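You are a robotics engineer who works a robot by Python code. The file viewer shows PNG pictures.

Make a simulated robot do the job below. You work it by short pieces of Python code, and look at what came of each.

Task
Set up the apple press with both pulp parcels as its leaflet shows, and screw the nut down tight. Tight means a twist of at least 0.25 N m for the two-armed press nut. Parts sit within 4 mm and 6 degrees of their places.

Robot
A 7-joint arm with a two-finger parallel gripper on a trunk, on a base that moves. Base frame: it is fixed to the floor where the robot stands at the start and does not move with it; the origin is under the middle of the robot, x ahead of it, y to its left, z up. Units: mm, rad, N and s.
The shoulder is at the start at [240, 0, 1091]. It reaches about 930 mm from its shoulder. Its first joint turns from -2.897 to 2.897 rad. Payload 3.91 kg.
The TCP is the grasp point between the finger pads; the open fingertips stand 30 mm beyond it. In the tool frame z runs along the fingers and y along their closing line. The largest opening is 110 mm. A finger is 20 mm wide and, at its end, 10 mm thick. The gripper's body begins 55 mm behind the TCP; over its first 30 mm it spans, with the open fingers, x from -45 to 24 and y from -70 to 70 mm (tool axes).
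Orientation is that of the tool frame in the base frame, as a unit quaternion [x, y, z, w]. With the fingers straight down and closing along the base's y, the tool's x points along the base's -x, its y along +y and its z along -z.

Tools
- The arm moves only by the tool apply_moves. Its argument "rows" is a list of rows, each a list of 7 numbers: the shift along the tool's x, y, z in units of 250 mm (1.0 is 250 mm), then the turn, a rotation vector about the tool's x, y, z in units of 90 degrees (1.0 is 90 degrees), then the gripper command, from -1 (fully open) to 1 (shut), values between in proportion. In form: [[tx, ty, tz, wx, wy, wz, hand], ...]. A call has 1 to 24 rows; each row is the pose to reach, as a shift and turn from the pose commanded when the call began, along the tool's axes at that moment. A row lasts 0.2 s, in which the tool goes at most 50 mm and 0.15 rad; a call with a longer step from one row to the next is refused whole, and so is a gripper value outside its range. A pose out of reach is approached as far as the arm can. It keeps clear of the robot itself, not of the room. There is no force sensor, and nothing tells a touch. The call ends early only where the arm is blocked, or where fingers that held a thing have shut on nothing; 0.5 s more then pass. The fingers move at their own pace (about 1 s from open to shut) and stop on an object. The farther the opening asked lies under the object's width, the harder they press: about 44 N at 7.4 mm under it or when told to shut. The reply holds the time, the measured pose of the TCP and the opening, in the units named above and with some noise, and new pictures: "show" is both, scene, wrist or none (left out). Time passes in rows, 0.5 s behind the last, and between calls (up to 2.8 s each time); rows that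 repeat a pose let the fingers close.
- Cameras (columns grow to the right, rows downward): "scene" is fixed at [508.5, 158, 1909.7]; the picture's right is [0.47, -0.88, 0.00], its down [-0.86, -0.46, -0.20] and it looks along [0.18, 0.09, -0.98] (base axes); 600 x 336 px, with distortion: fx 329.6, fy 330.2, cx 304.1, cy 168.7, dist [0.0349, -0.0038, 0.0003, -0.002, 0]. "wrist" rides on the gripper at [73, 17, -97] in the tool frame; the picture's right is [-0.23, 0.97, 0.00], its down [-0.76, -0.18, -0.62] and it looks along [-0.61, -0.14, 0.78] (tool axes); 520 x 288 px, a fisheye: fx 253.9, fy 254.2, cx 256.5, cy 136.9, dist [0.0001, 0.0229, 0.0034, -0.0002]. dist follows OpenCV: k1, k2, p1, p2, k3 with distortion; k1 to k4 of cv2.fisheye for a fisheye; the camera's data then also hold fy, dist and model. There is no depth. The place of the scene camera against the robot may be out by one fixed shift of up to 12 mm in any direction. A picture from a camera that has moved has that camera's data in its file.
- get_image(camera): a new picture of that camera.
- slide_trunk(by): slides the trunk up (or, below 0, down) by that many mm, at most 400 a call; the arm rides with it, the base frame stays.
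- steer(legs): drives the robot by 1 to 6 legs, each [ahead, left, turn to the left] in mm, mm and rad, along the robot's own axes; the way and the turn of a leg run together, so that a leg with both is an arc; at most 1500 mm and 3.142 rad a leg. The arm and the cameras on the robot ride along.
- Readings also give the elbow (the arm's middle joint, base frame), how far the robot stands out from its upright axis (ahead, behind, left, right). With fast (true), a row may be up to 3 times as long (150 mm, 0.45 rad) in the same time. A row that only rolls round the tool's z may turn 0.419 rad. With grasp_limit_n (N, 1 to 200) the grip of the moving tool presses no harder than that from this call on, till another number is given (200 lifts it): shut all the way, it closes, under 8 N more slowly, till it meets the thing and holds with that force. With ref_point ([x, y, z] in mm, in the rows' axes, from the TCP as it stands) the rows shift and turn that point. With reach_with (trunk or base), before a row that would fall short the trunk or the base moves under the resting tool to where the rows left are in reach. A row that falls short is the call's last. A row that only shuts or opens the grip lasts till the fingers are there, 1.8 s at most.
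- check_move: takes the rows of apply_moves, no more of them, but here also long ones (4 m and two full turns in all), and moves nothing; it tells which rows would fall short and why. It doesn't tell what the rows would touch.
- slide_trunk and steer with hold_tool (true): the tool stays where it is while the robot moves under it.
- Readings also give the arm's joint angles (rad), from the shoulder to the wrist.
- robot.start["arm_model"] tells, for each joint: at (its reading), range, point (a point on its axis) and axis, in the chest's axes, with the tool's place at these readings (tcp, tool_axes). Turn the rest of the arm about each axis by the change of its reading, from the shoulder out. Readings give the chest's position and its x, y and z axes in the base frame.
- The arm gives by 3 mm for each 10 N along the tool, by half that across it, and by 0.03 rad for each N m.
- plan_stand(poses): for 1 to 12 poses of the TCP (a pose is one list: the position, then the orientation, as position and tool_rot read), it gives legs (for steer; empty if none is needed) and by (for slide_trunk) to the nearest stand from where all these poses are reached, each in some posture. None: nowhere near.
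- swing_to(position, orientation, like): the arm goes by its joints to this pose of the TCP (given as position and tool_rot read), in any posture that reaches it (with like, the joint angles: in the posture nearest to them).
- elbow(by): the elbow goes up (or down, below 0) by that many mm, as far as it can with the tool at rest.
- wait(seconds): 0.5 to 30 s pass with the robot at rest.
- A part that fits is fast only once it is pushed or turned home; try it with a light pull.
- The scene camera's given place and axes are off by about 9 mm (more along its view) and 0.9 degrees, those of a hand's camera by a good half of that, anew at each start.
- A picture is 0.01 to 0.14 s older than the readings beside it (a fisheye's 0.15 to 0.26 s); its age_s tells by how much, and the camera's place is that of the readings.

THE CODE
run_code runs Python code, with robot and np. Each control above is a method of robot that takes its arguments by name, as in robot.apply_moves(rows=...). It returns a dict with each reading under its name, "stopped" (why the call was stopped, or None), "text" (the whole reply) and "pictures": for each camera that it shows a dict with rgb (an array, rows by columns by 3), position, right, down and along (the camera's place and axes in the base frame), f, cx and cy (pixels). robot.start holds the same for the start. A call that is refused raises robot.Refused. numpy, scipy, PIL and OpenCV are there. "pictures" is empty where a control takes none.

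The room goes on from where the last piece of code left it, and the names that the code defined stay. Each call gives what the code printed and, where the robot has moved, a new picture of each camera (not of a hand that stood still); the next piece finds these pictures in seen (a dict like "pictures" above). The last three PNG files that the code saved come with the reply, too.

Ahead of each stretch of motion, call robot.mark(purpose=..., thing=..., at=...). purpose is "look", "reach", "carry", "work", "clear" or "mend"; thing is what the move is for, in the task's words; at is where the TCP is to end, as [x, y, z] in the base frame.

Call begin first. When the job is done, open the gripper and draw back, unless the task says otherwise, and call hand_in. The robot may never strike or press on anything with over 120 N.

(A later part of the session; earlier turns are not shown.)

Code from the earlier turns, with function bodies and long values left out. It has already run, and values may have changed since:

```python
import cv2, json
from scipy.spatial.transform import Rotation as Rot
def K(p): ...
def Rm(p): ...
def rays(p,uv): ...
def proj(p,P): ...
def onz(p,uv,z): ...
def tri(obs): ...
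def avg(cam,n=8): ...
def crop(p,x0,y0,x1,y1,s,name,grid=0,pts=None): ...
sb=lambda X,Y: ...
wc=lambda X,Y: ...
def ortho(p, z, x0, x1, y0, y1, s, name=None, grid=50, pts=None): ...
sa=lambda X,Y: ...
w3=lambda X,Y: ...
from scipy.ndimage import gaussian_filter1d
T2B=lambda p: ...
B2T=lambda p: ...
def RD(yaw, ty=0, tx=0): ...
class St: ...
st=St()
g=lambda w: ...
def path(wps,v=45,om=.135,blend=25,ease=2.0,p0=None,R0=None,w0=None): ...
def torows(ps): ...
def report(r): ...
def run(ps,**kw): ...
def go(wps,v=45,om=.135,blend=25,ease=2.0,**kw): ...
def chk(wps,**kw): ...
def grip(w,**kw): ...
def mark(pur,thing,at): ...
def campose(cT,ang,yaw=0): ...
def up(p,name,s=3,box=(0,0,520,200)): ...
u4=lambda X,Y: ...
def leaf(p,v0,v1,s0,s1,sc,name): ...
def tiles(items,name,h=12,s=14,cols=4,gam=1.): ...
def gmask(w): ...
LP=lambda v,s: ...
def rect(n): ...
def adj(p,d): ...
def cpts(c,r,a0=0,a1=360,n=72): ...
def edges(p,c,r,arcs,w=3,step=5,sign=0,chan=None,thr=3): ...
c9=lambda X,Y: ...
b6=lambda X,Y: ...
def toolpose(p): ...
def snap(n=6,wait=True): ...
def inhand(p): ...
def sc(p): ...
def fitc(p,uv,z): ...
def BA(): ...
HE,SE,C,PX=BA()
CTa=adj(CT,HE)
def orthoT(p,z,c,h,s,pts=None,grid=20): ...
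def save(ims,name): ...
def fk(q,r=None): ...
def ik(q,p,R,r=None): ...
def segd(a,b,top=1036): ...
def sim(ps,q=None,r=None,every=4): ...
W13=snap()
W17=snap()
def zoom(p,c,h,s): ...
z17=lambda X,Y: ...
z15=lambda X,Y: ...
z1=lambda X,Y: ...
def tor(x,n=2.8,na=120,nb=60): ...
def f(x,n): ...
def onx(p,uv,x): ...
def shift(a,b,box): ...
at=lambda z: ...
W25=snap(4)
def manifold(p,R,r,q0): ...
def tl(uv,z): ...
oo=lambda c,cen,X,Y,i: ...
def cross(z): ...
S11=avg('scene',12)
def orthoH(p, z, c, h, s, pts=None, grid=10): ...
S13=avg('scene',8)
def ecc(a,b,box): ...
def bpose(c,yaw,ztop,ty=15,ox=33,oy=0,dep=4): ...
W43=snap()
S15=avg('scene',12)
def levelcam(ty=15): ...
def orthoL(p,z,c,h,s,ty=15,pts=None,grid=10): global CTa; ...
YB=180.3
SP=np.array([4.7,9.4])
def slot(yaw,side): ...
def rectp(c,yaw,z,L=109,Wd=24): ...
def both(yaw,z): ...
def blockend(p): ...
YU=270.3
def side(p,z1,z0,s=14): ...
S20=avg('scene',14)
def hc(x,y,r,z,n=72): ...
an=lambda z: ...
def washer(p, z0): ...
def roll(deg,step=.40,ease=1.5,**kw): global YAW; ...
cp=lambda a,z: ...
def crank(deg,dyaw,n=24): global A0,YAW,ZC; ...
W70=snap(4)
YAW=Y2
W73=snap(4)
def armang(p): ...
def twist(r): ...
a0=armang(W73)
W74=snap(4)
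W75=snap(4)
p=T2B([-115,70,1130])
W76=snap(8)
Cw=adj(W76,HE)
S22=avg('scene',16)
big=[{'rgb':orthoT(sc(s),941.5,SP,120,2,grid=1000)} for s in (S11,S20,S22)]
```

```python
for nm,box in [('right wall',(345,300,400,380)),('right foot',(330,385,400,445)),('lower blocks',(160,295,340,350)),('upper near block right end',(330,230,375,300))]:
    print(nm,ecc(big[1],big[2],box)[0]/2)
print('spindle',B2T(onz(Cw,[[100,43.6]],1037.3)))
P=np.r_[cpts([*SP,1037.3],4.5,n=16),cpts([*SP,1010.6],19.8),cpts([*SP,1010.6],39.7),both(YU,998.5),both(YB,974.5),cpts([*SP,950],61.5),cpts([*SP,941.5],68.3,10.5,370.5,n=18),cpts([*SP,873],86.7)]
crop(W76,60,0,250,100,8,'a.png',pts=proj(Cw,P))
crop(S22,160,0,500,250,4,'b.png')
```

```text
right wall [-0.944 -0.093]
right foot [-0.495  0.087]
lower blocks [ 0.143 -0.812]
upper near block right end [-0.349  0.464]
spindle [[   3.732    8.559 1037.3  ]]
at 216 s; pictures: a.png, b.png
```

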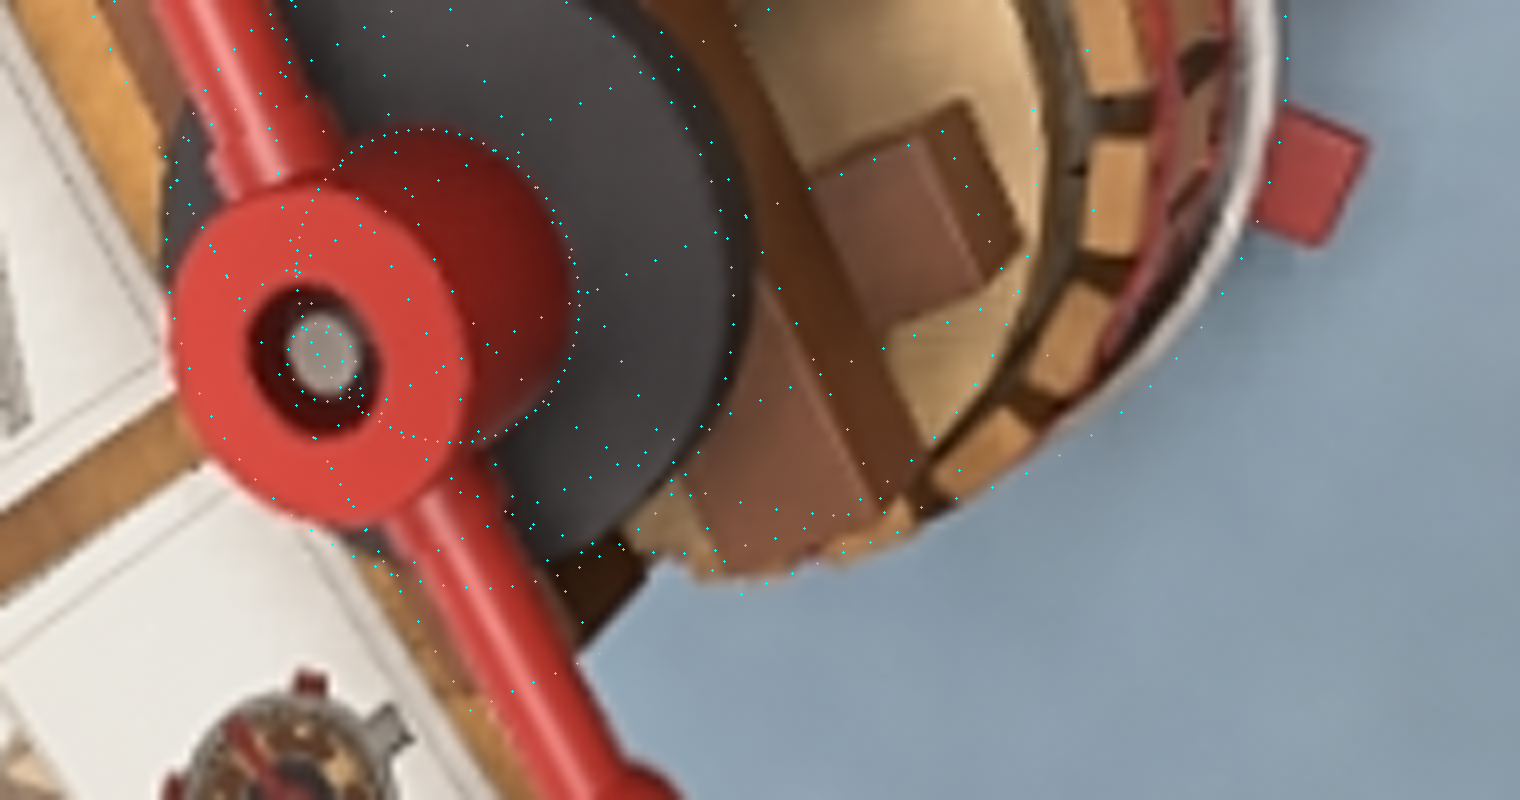

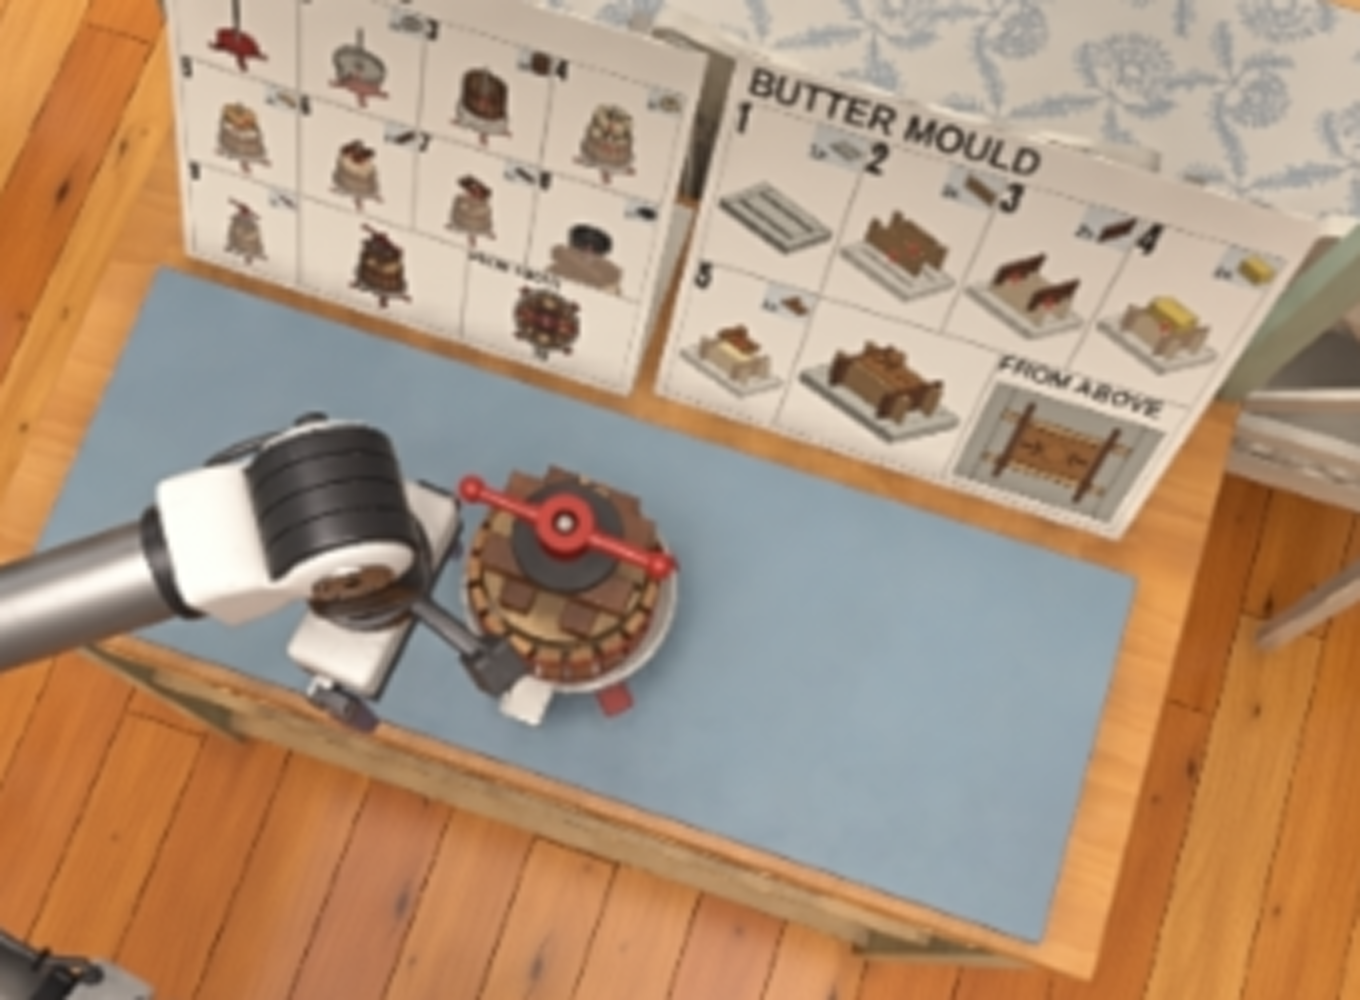

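```python
from scipy.ndimage import map_coordinates
from scipy.optimize import minimize
def staves(p,rng):
    c=sc(p); im=gaussian_filter1d(gaussian_filter1d(p['rgb'][...,0].astype(float)+p['rgb'][...,1],.4,0),.4,1)
    def f(x):
        s=0
        for a in rng:
            for da,dr,wt in ((0,0,1),(-4,0,1),(4,0,1),(10,0,-1.5),(-10,0,-1.5)):
                t=np.radians(a+x[2]+da); uv=proj(c,T2B([x[0]+(68.3+dr)*np.cos(t),x[1]+(68.3+dr)*np.sin(t),941.5]))[0]; s+=wt*map_coordinates(im,[[uv[1]],[uv[0]]],order=1)[0]
        return -s
    return minimize(f,[SP[0],SP[1],.5],method='Nelder-Mead',options={'initial_simplex':np.array([*SP,.5])+np.r_[np.zeros((1,3)),np.eye(3)]}).x
for n,p in (('S11',S11),('S13',S13),('S15',S15),('S20',S20),('S22',S22)):
    e=edges(sc(p),[*SP,873],86.7,[(-95,-55)],w=2,step=3)
    print(n,'basket',staves(p,list(range(10,360,20)) if n in('S11','S13','S15') else [90,110,130,210,230,250,270])-[*SP,0])
for n,p in (('S11',S11),('S15',S15),('S20',S20),('S22',S22)):
    b=p['rgb'][126:135,297:306,2].astype(float); w=np.clip(b-(b.max()*.8),0,None); yy,xx=np.mgrid[126:135,297:306]; print(n,'spindle',B2T(onz(C['S'],[[(w*xx).sum()/w.sum(),(w*yy).sum()/w.sum()]],1037.3))[0,:2]-SP)
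P=lambda z:np.r_[cpts([*SP,z],86.7,n=120),cpts([*SP,z],74.5,n=120),cpts([*SP,z],13,n=24),cpts([*SP,z],7.3,n=24)]
save([orthoT(adj(w,HE),873,SP,100,2.6,P(873),grid=1000) for w in (W43,W70,W76)],'a.png')
save([orthoT(adj(w,HE),870,SP,25,10,P(873),grid=1000) for w in (W13,W17,W25)],'b.png')
```

```text
S11 basket [ 0.168 -0.375  1.981]
S13 basket [-0.724 -0.689  1.962]
S15 basket [-2.706  0.171  1.454]
S20 basket [-2.894  0.151  1.495]
S22 basket [-2.864  0.31   1.369]
S11 spindle [ 5.792 -0.147]
S15 spindle [3.967 2.106]
S20 spindle [ 0.041 -0.348]
S22 spindle [-0.56   0.364]
at 216 s; pictures: a.png, b.png
```

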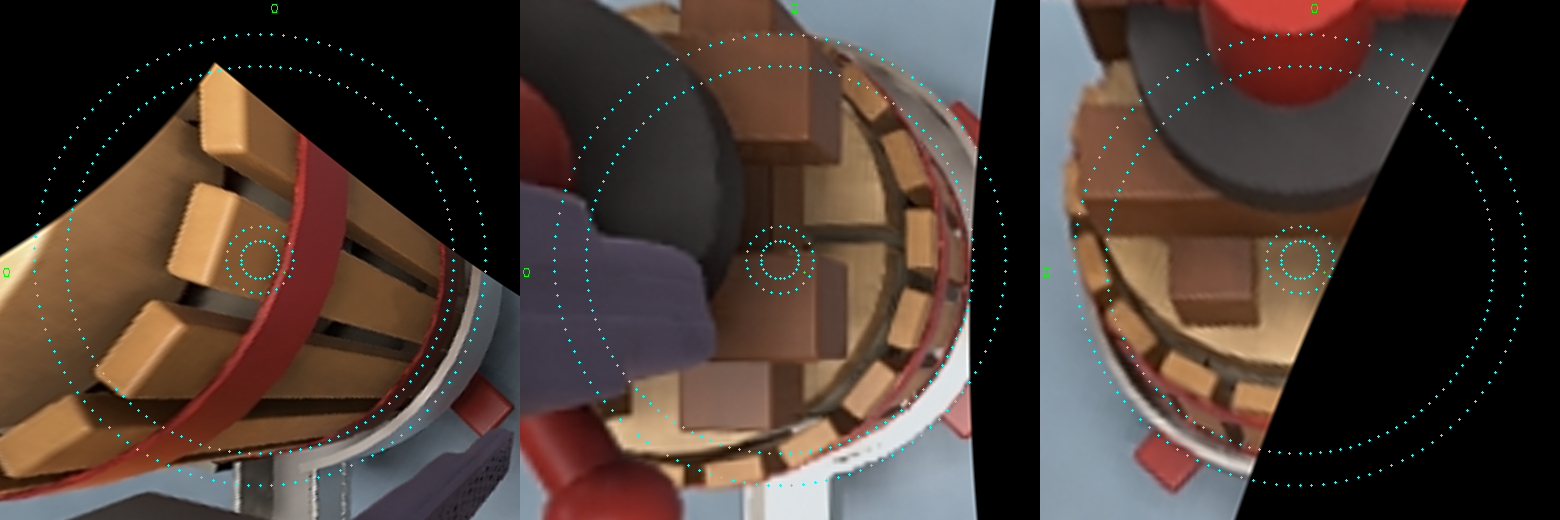

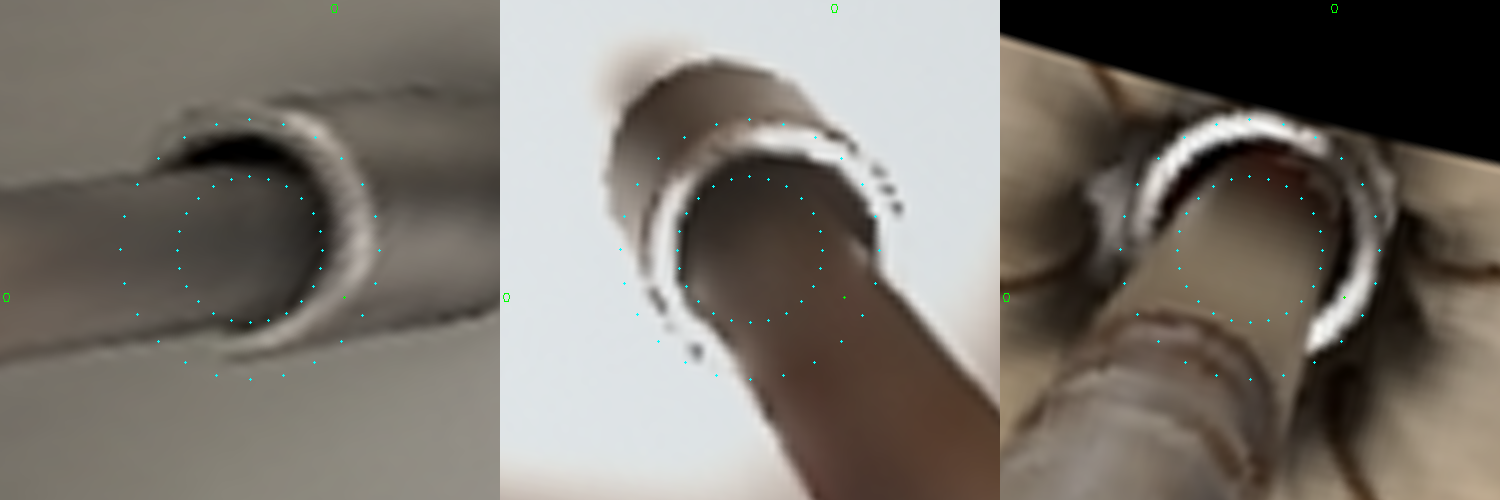

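```python
RB_=RD(90); pe=T2B([-115.5,9.4,947])
wps=[(T2B([-126,9.4,1010]),RB_,70),(T2B([-126,9.4,947]),RB_,70)]
chk(wps+[(pe,RB_)]); sim(path(wps),every=100)
```

```text
7 rows: every row is in reach
0 [-116.   66. 1121.] q [-1.48  1.82  1.12  2.34  1.08  1.7   0.68] elb [-346.  337. 1263.] fore 319 hand 144 miss 0.0
6 [-126.    9.  947.] q [-1.3   1.72  1.65  2.53  1.55  1.41  0.35] elb [-282.  331. 1210.] fore 175 hand 131 miss 0.0
at 216 s; pictures: scene, wrist
```

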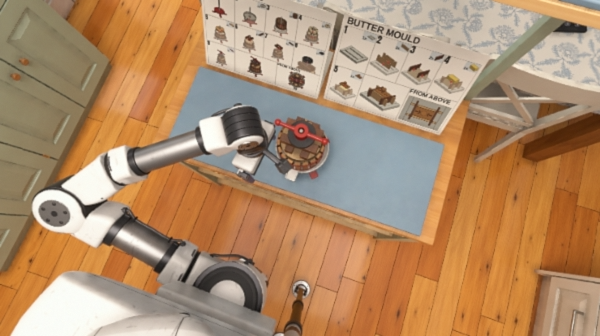

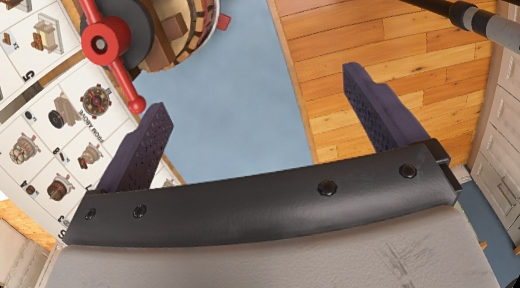

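```python
mark("mend","basket",T2B([-108,9.4,947]))
go([(T2B([-119,9.4,1040]),RB_,56),(T2B([-119,9.4,947]),RB_,56)],v=26,blend=16)
W77=snap(6); S23=avg('scene',14)
print(staves(S23,[230,250,270,290])-[*SP,0],staves(S22,[230,250,270,290])-[*SP,0])
save([orthoH(W77,z,[0,-45],45,7) for z in (5.5,17)],'a.png'); crop(W77,0,0,300,200,4,'b.png')
```

```text
t 218.5 T [-120.8   10.5  946.7] err [-2.   0.8 -0.3] rerr [-0.01  0.16  0.01] w 55.7 q [-1.295, 1.719, 1.649, 2.512, 1.543, 1.407, 0.363] elbowT [-280.  327. 1211.] trunk [-675.0, 7.0]  
pic tool T [-119.3    9.2  945.8] read [-120.5   10.1  946.9] errT [-0.3 -0.2 -1.2] [ 0.01  0.2  -0.03] w 55.7
[-1.351 -0.741  0.352] [-0.899 -0.901 -0.005]
at 219 s; pictures: scene, wrist, a.png, b.png
```

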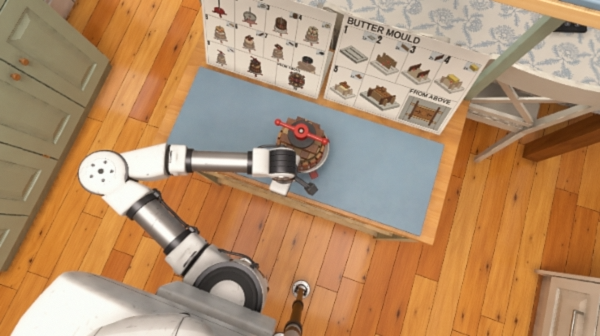

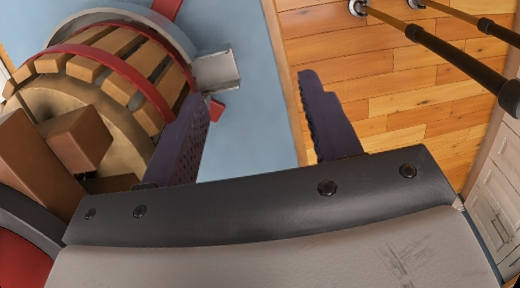

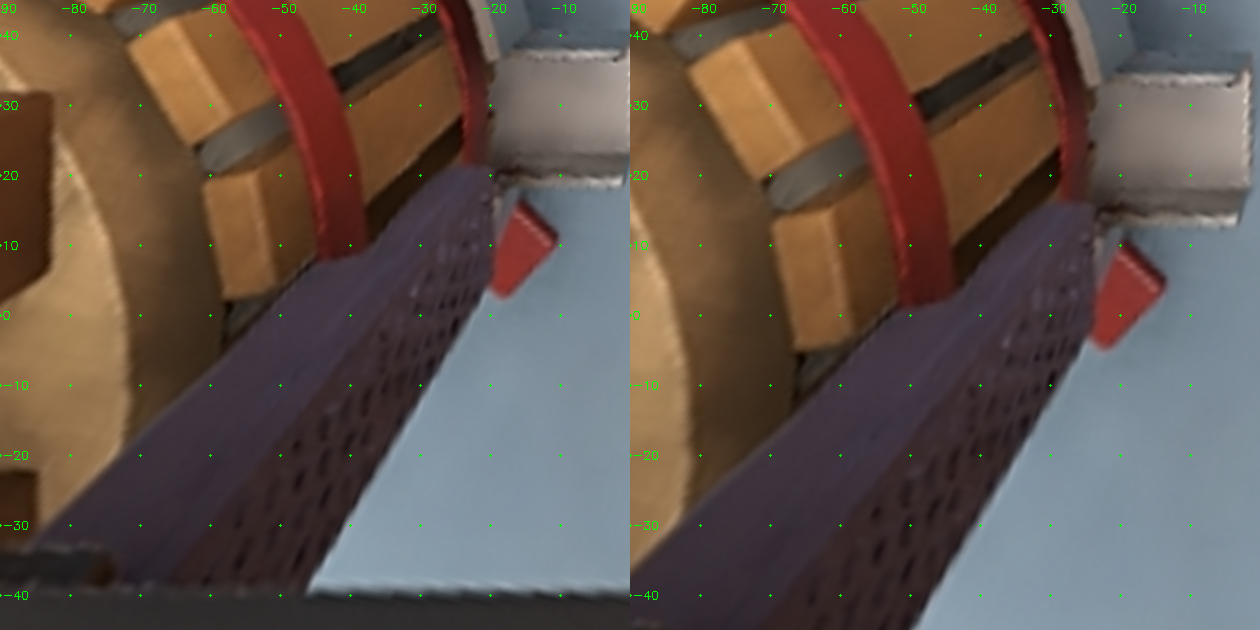

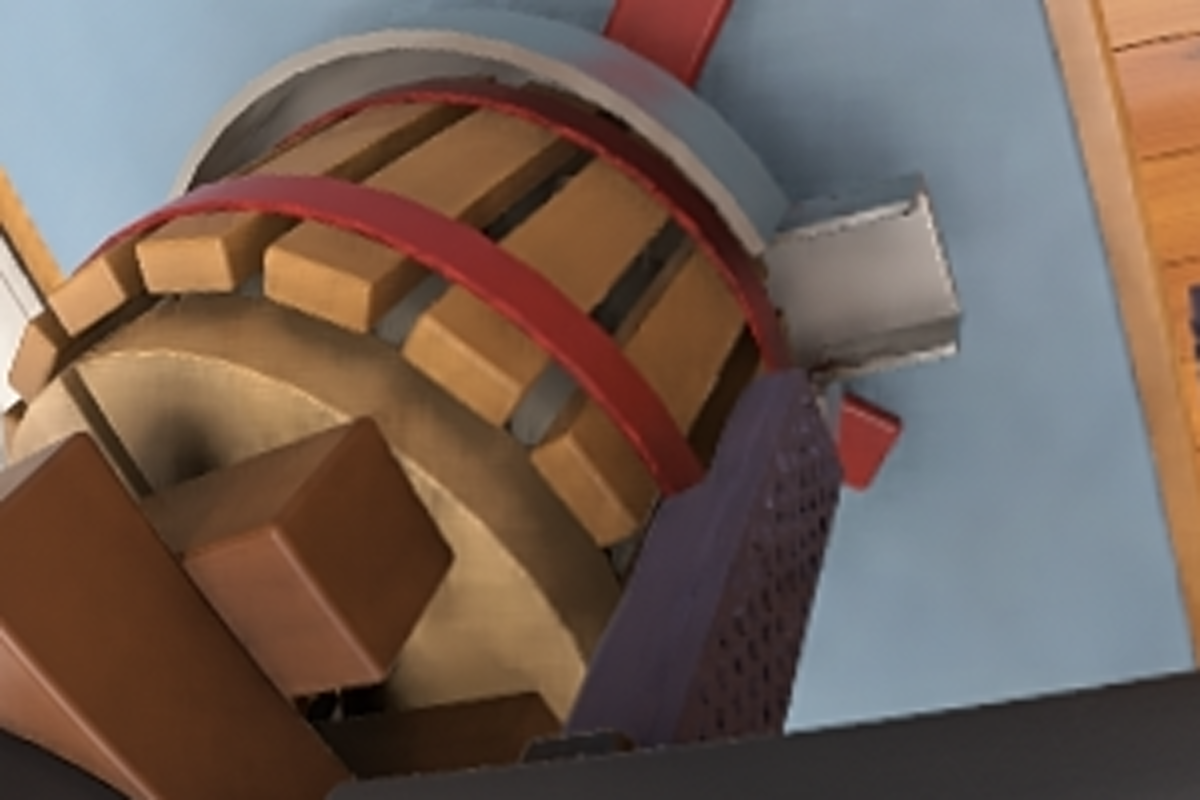

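```python
def rel(a,b):
    # shift (mm, tool y) of the basket's staves and of the clamped lower block between two pictures
    out=[]
    for z,cen,h in ((5.5,[36,-66],10),(946.7-974.5,[14,-68],6)):
        A=orthoH(a,z,cen,h,5,grid=1000).astype(np.float32); B=orthoH(b,z,[cen[0],cen[1]+8],h+10,5,grid=1000).astype(np.float32)
        res=cv2.matchTemplate(B,A,cv2.TM_CCOEFF_NORMED); j,i=np.unravel_index(res.argmax(),res.shape); out.append((-(j/5-10),i/5-10+8,res.max().round(2)))
    return np.array(out)
go([(T2B([-107,9.4,947]),RB_)],v=3,ease=1)
W78=snap(6); print(rel(W77,W78))
save([orthoH(w,946.7-974.5,[10,-60],35,8) for w in (W77,W78)],'a.png'); crop(W78,0,0,300,200,4,'b.png')
```

```text
t 220.4 T [-108.8    9.7  946.6] err [-1.8  0.1 -0.4] rerr [-0.01  0.16  0.01] w 55.3 q [-1.274, 1.717, 1.651, 2.475, 1.539, 1.407, 0.379] elbowT [-273.  325. 1210.] trunk [-675.0, 7.0]  
pic tool T [-108.1    9.4  947.2] read [-108.7    9.8  946.6] errT [-1.1 -0.   0.2] [-0.08  0.23 -0.02] w 55.5
[[ 0.2  11.    0.97]
 [ 0.4  11.2   0.9 ]]
at 221 s; pictures: scene, wrist, a.png, b.png
```

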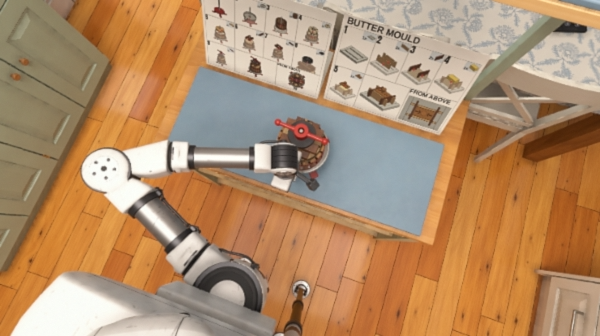

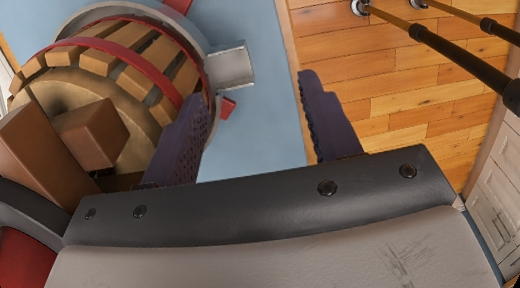

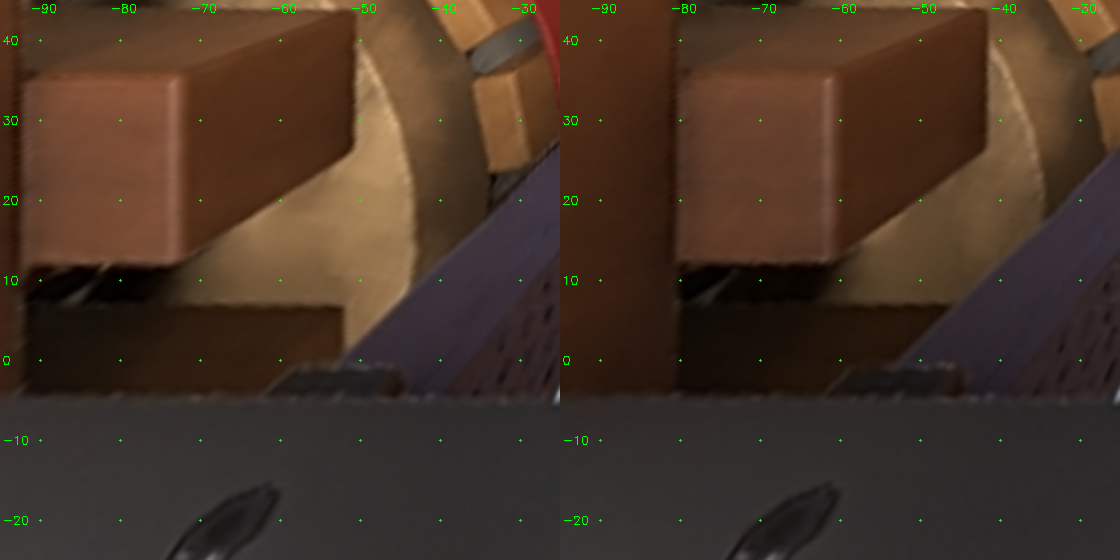

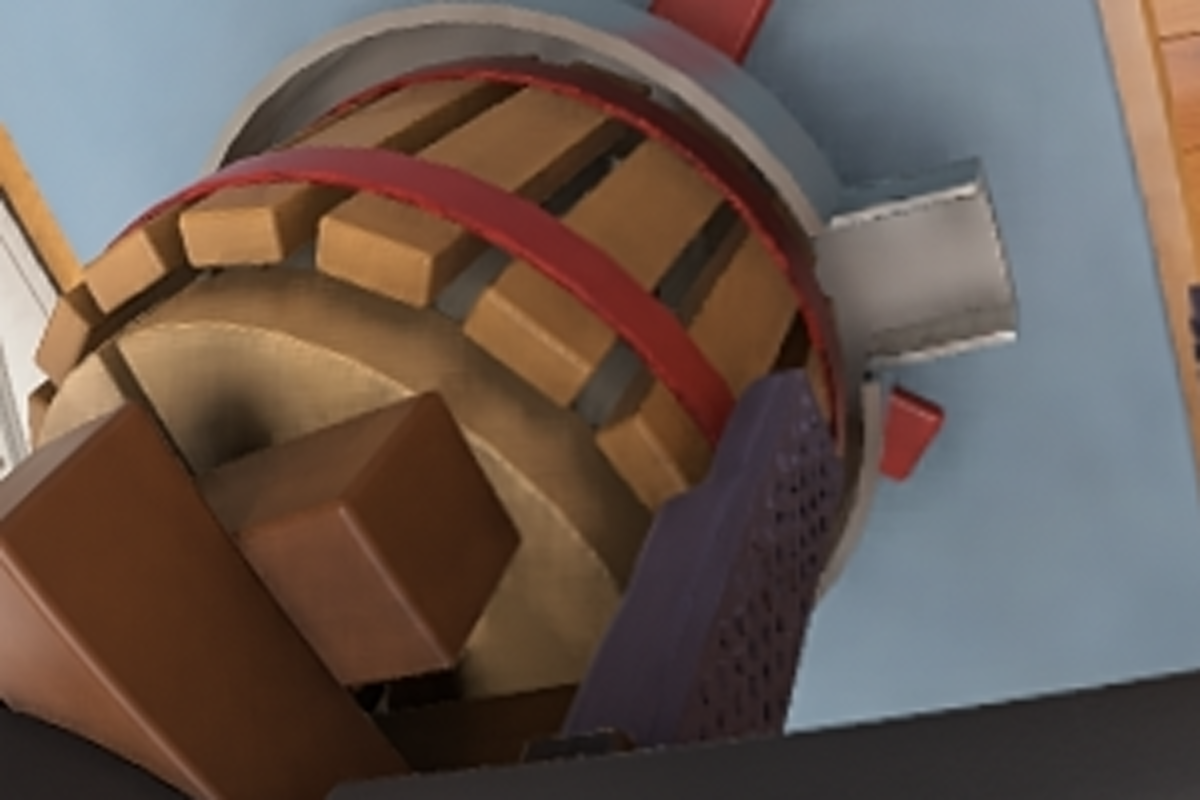

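```python
go([(T2B([-104.3,9.4,947]),RB_)],v=1.5,ease=1)
W79=snap(6); print(rel(W77,W79))
crop(W79,0,0,300,200,4,'b.png')
```

```text
t 221.8 T [-107.    10.6  947.5] err [-2.8  0.7  0.5] rerr [-0.01  0.16 -0.08] w 55.2 q [-1.271, 1.717, 1.651, 2.468, 1.538, 1.408, 0.382] elbowT [-270.  325. 1208.] trunk [-675.0, 7.0]  
pic tool T [-106.     9.5  947.3] read [-106.9   10.5  947.5] errT [-1.7  0.1  0.3] [-0.01  0.16 -0.16] w 55.2
[[ 0.4  11.4   0.93]
 [ 0.8  13.6   0.92]]
at 222 s; pictures: scene, wrist, b.png
```

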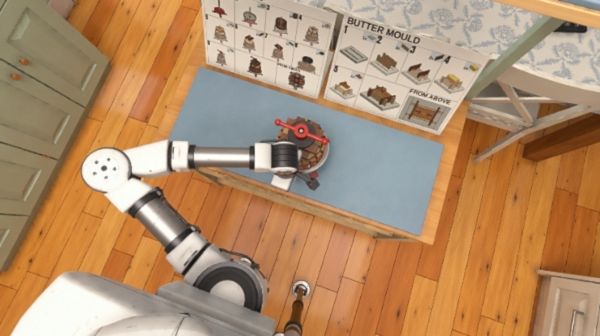

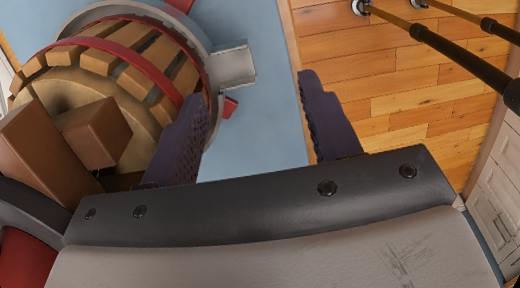

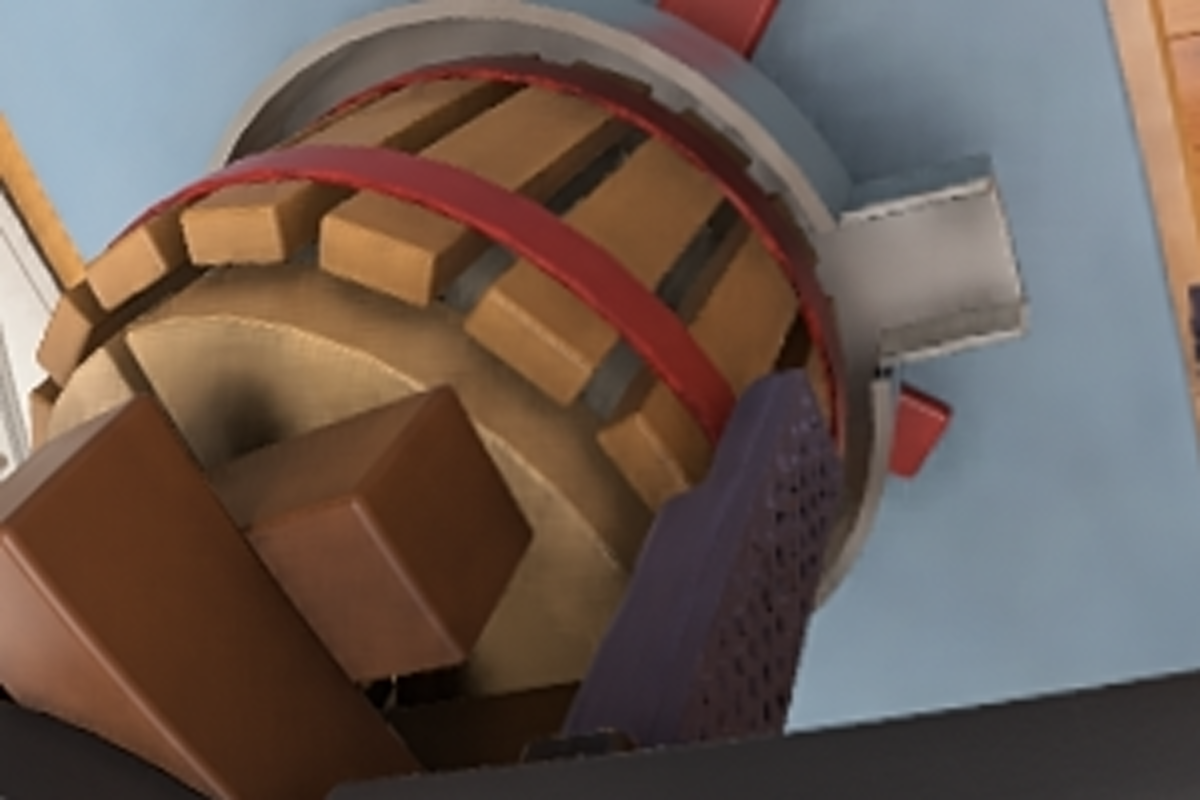

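```python
p=T2B([-120,150,1120])
mark("clear","basket",p)
go([(T2B([-117,10,955]),None),(T2B([-119,30,1020]),None,56),(p,None,110)],v=28,blend=8)
W80=snap(6); S24=avg('scene',16)
print('basket',staves(S24,[90,110,130,150,170,190,210,230,250,270])-[*SP,0])
b2={'rgb':orthoT(sc(S24),941.5,SP,120,2,grid=1000)}
print('spout',ecc(big[0],b2,(220,440,330,478))[0]/2,'nut ball',ecc(big[2],b2,(360,170,410,215))[0]/2)
save([orthoT(sc(S24),998,SP,135,2.6,both(YU,998),grid=1000),orthoT(sc(S24),941.5,SP,135,2.6,cpts([*SP,941.5],68.3,10.5,370.5,n=18),grid=1000)],'b.png')
```

```text
t 224.8 T [-122.2  151.1 1119.5] err [-2.3  0.7 -0.5] rerr [-0.   -0.   -0.08] w 107.6 q [-1.688, 1.794, 1.154, 2.278, 1.127, 1.728, 0.899] elbowT [-419.  344. 1253.] trunk [-675.0, 7.0]  
pic tool T [-121.1  149.8 1119.2] read [-122.2  151.  1119.3] errT [-1.1 -0.2 -0.8] [-0.03 -0.   -0.09] w 107.6
basket [-0.103  1.197  1.321]
spout [-0.881 -2.108] nut ball [ 0.051 -0.114]
at 225 s; pictures: scene, wrist, b.png
```

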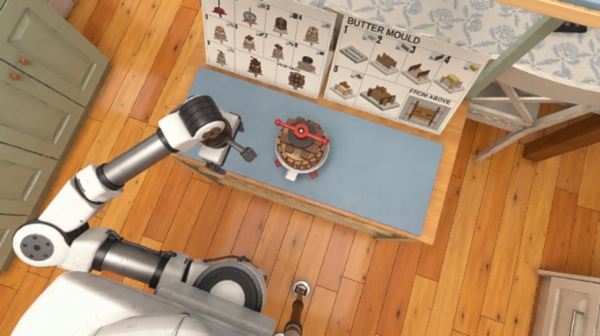

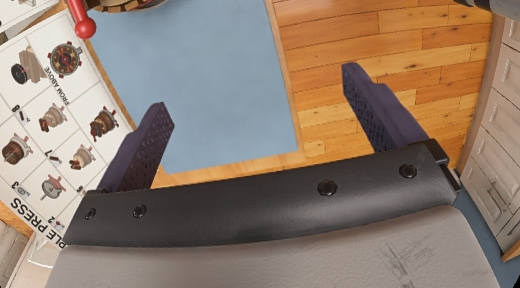

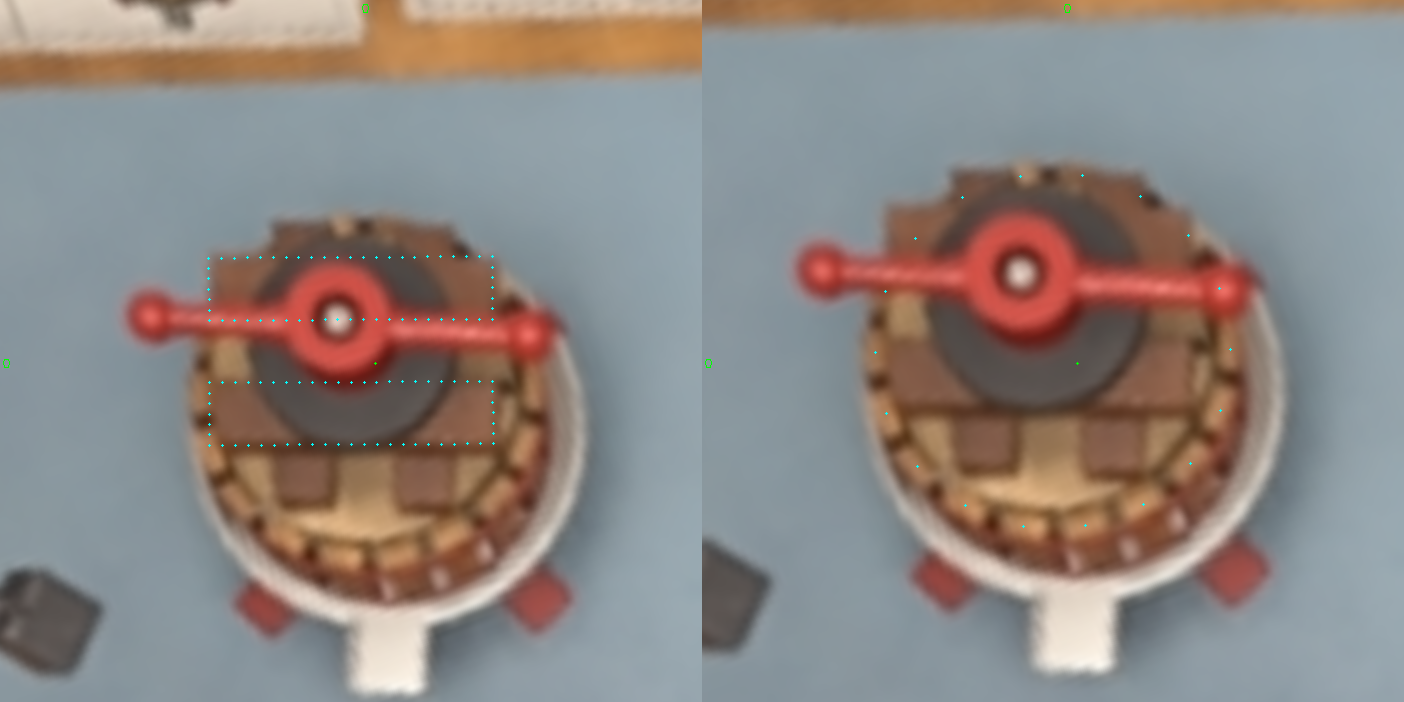

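```python
bb=[{'rgb':orthoT(sc(s),860,SP,140,2,grid=1000)} for s in (S11,S20,S24)]
for nm,box in [('spout',(225,455,335,530)),('right rim',(440,240,480,380)),('left foot',(115,415,175,460)),('right foot',(395,415,460,460))]:
    print(nm,[(ecc(bb[0],b,box)[0]/2).round(1) for b in bb[1:]])
save([b['rgb'] for b in bb[1:]],'a.png')
```

```text
spout [array([ 0.1, -0. ]), array([-1.1,  0.1])]
right rim [array([-0.1, -0.6]), array([-0.4, -0.8])]
left foot [array([-0.1,  0. ]), array([0.1, 0. ])]
right foot [array([-1.3,  0.6]), array([-1.7,  1.1])]
at 225 s; pictures: a.png
```

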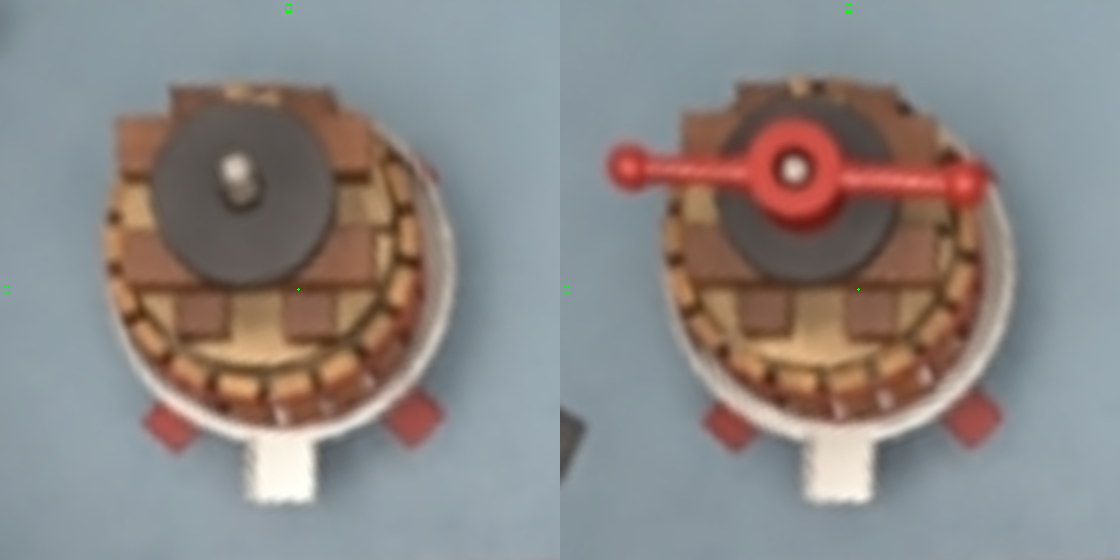

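Request:
hand_in()

```text
Handed in.
```

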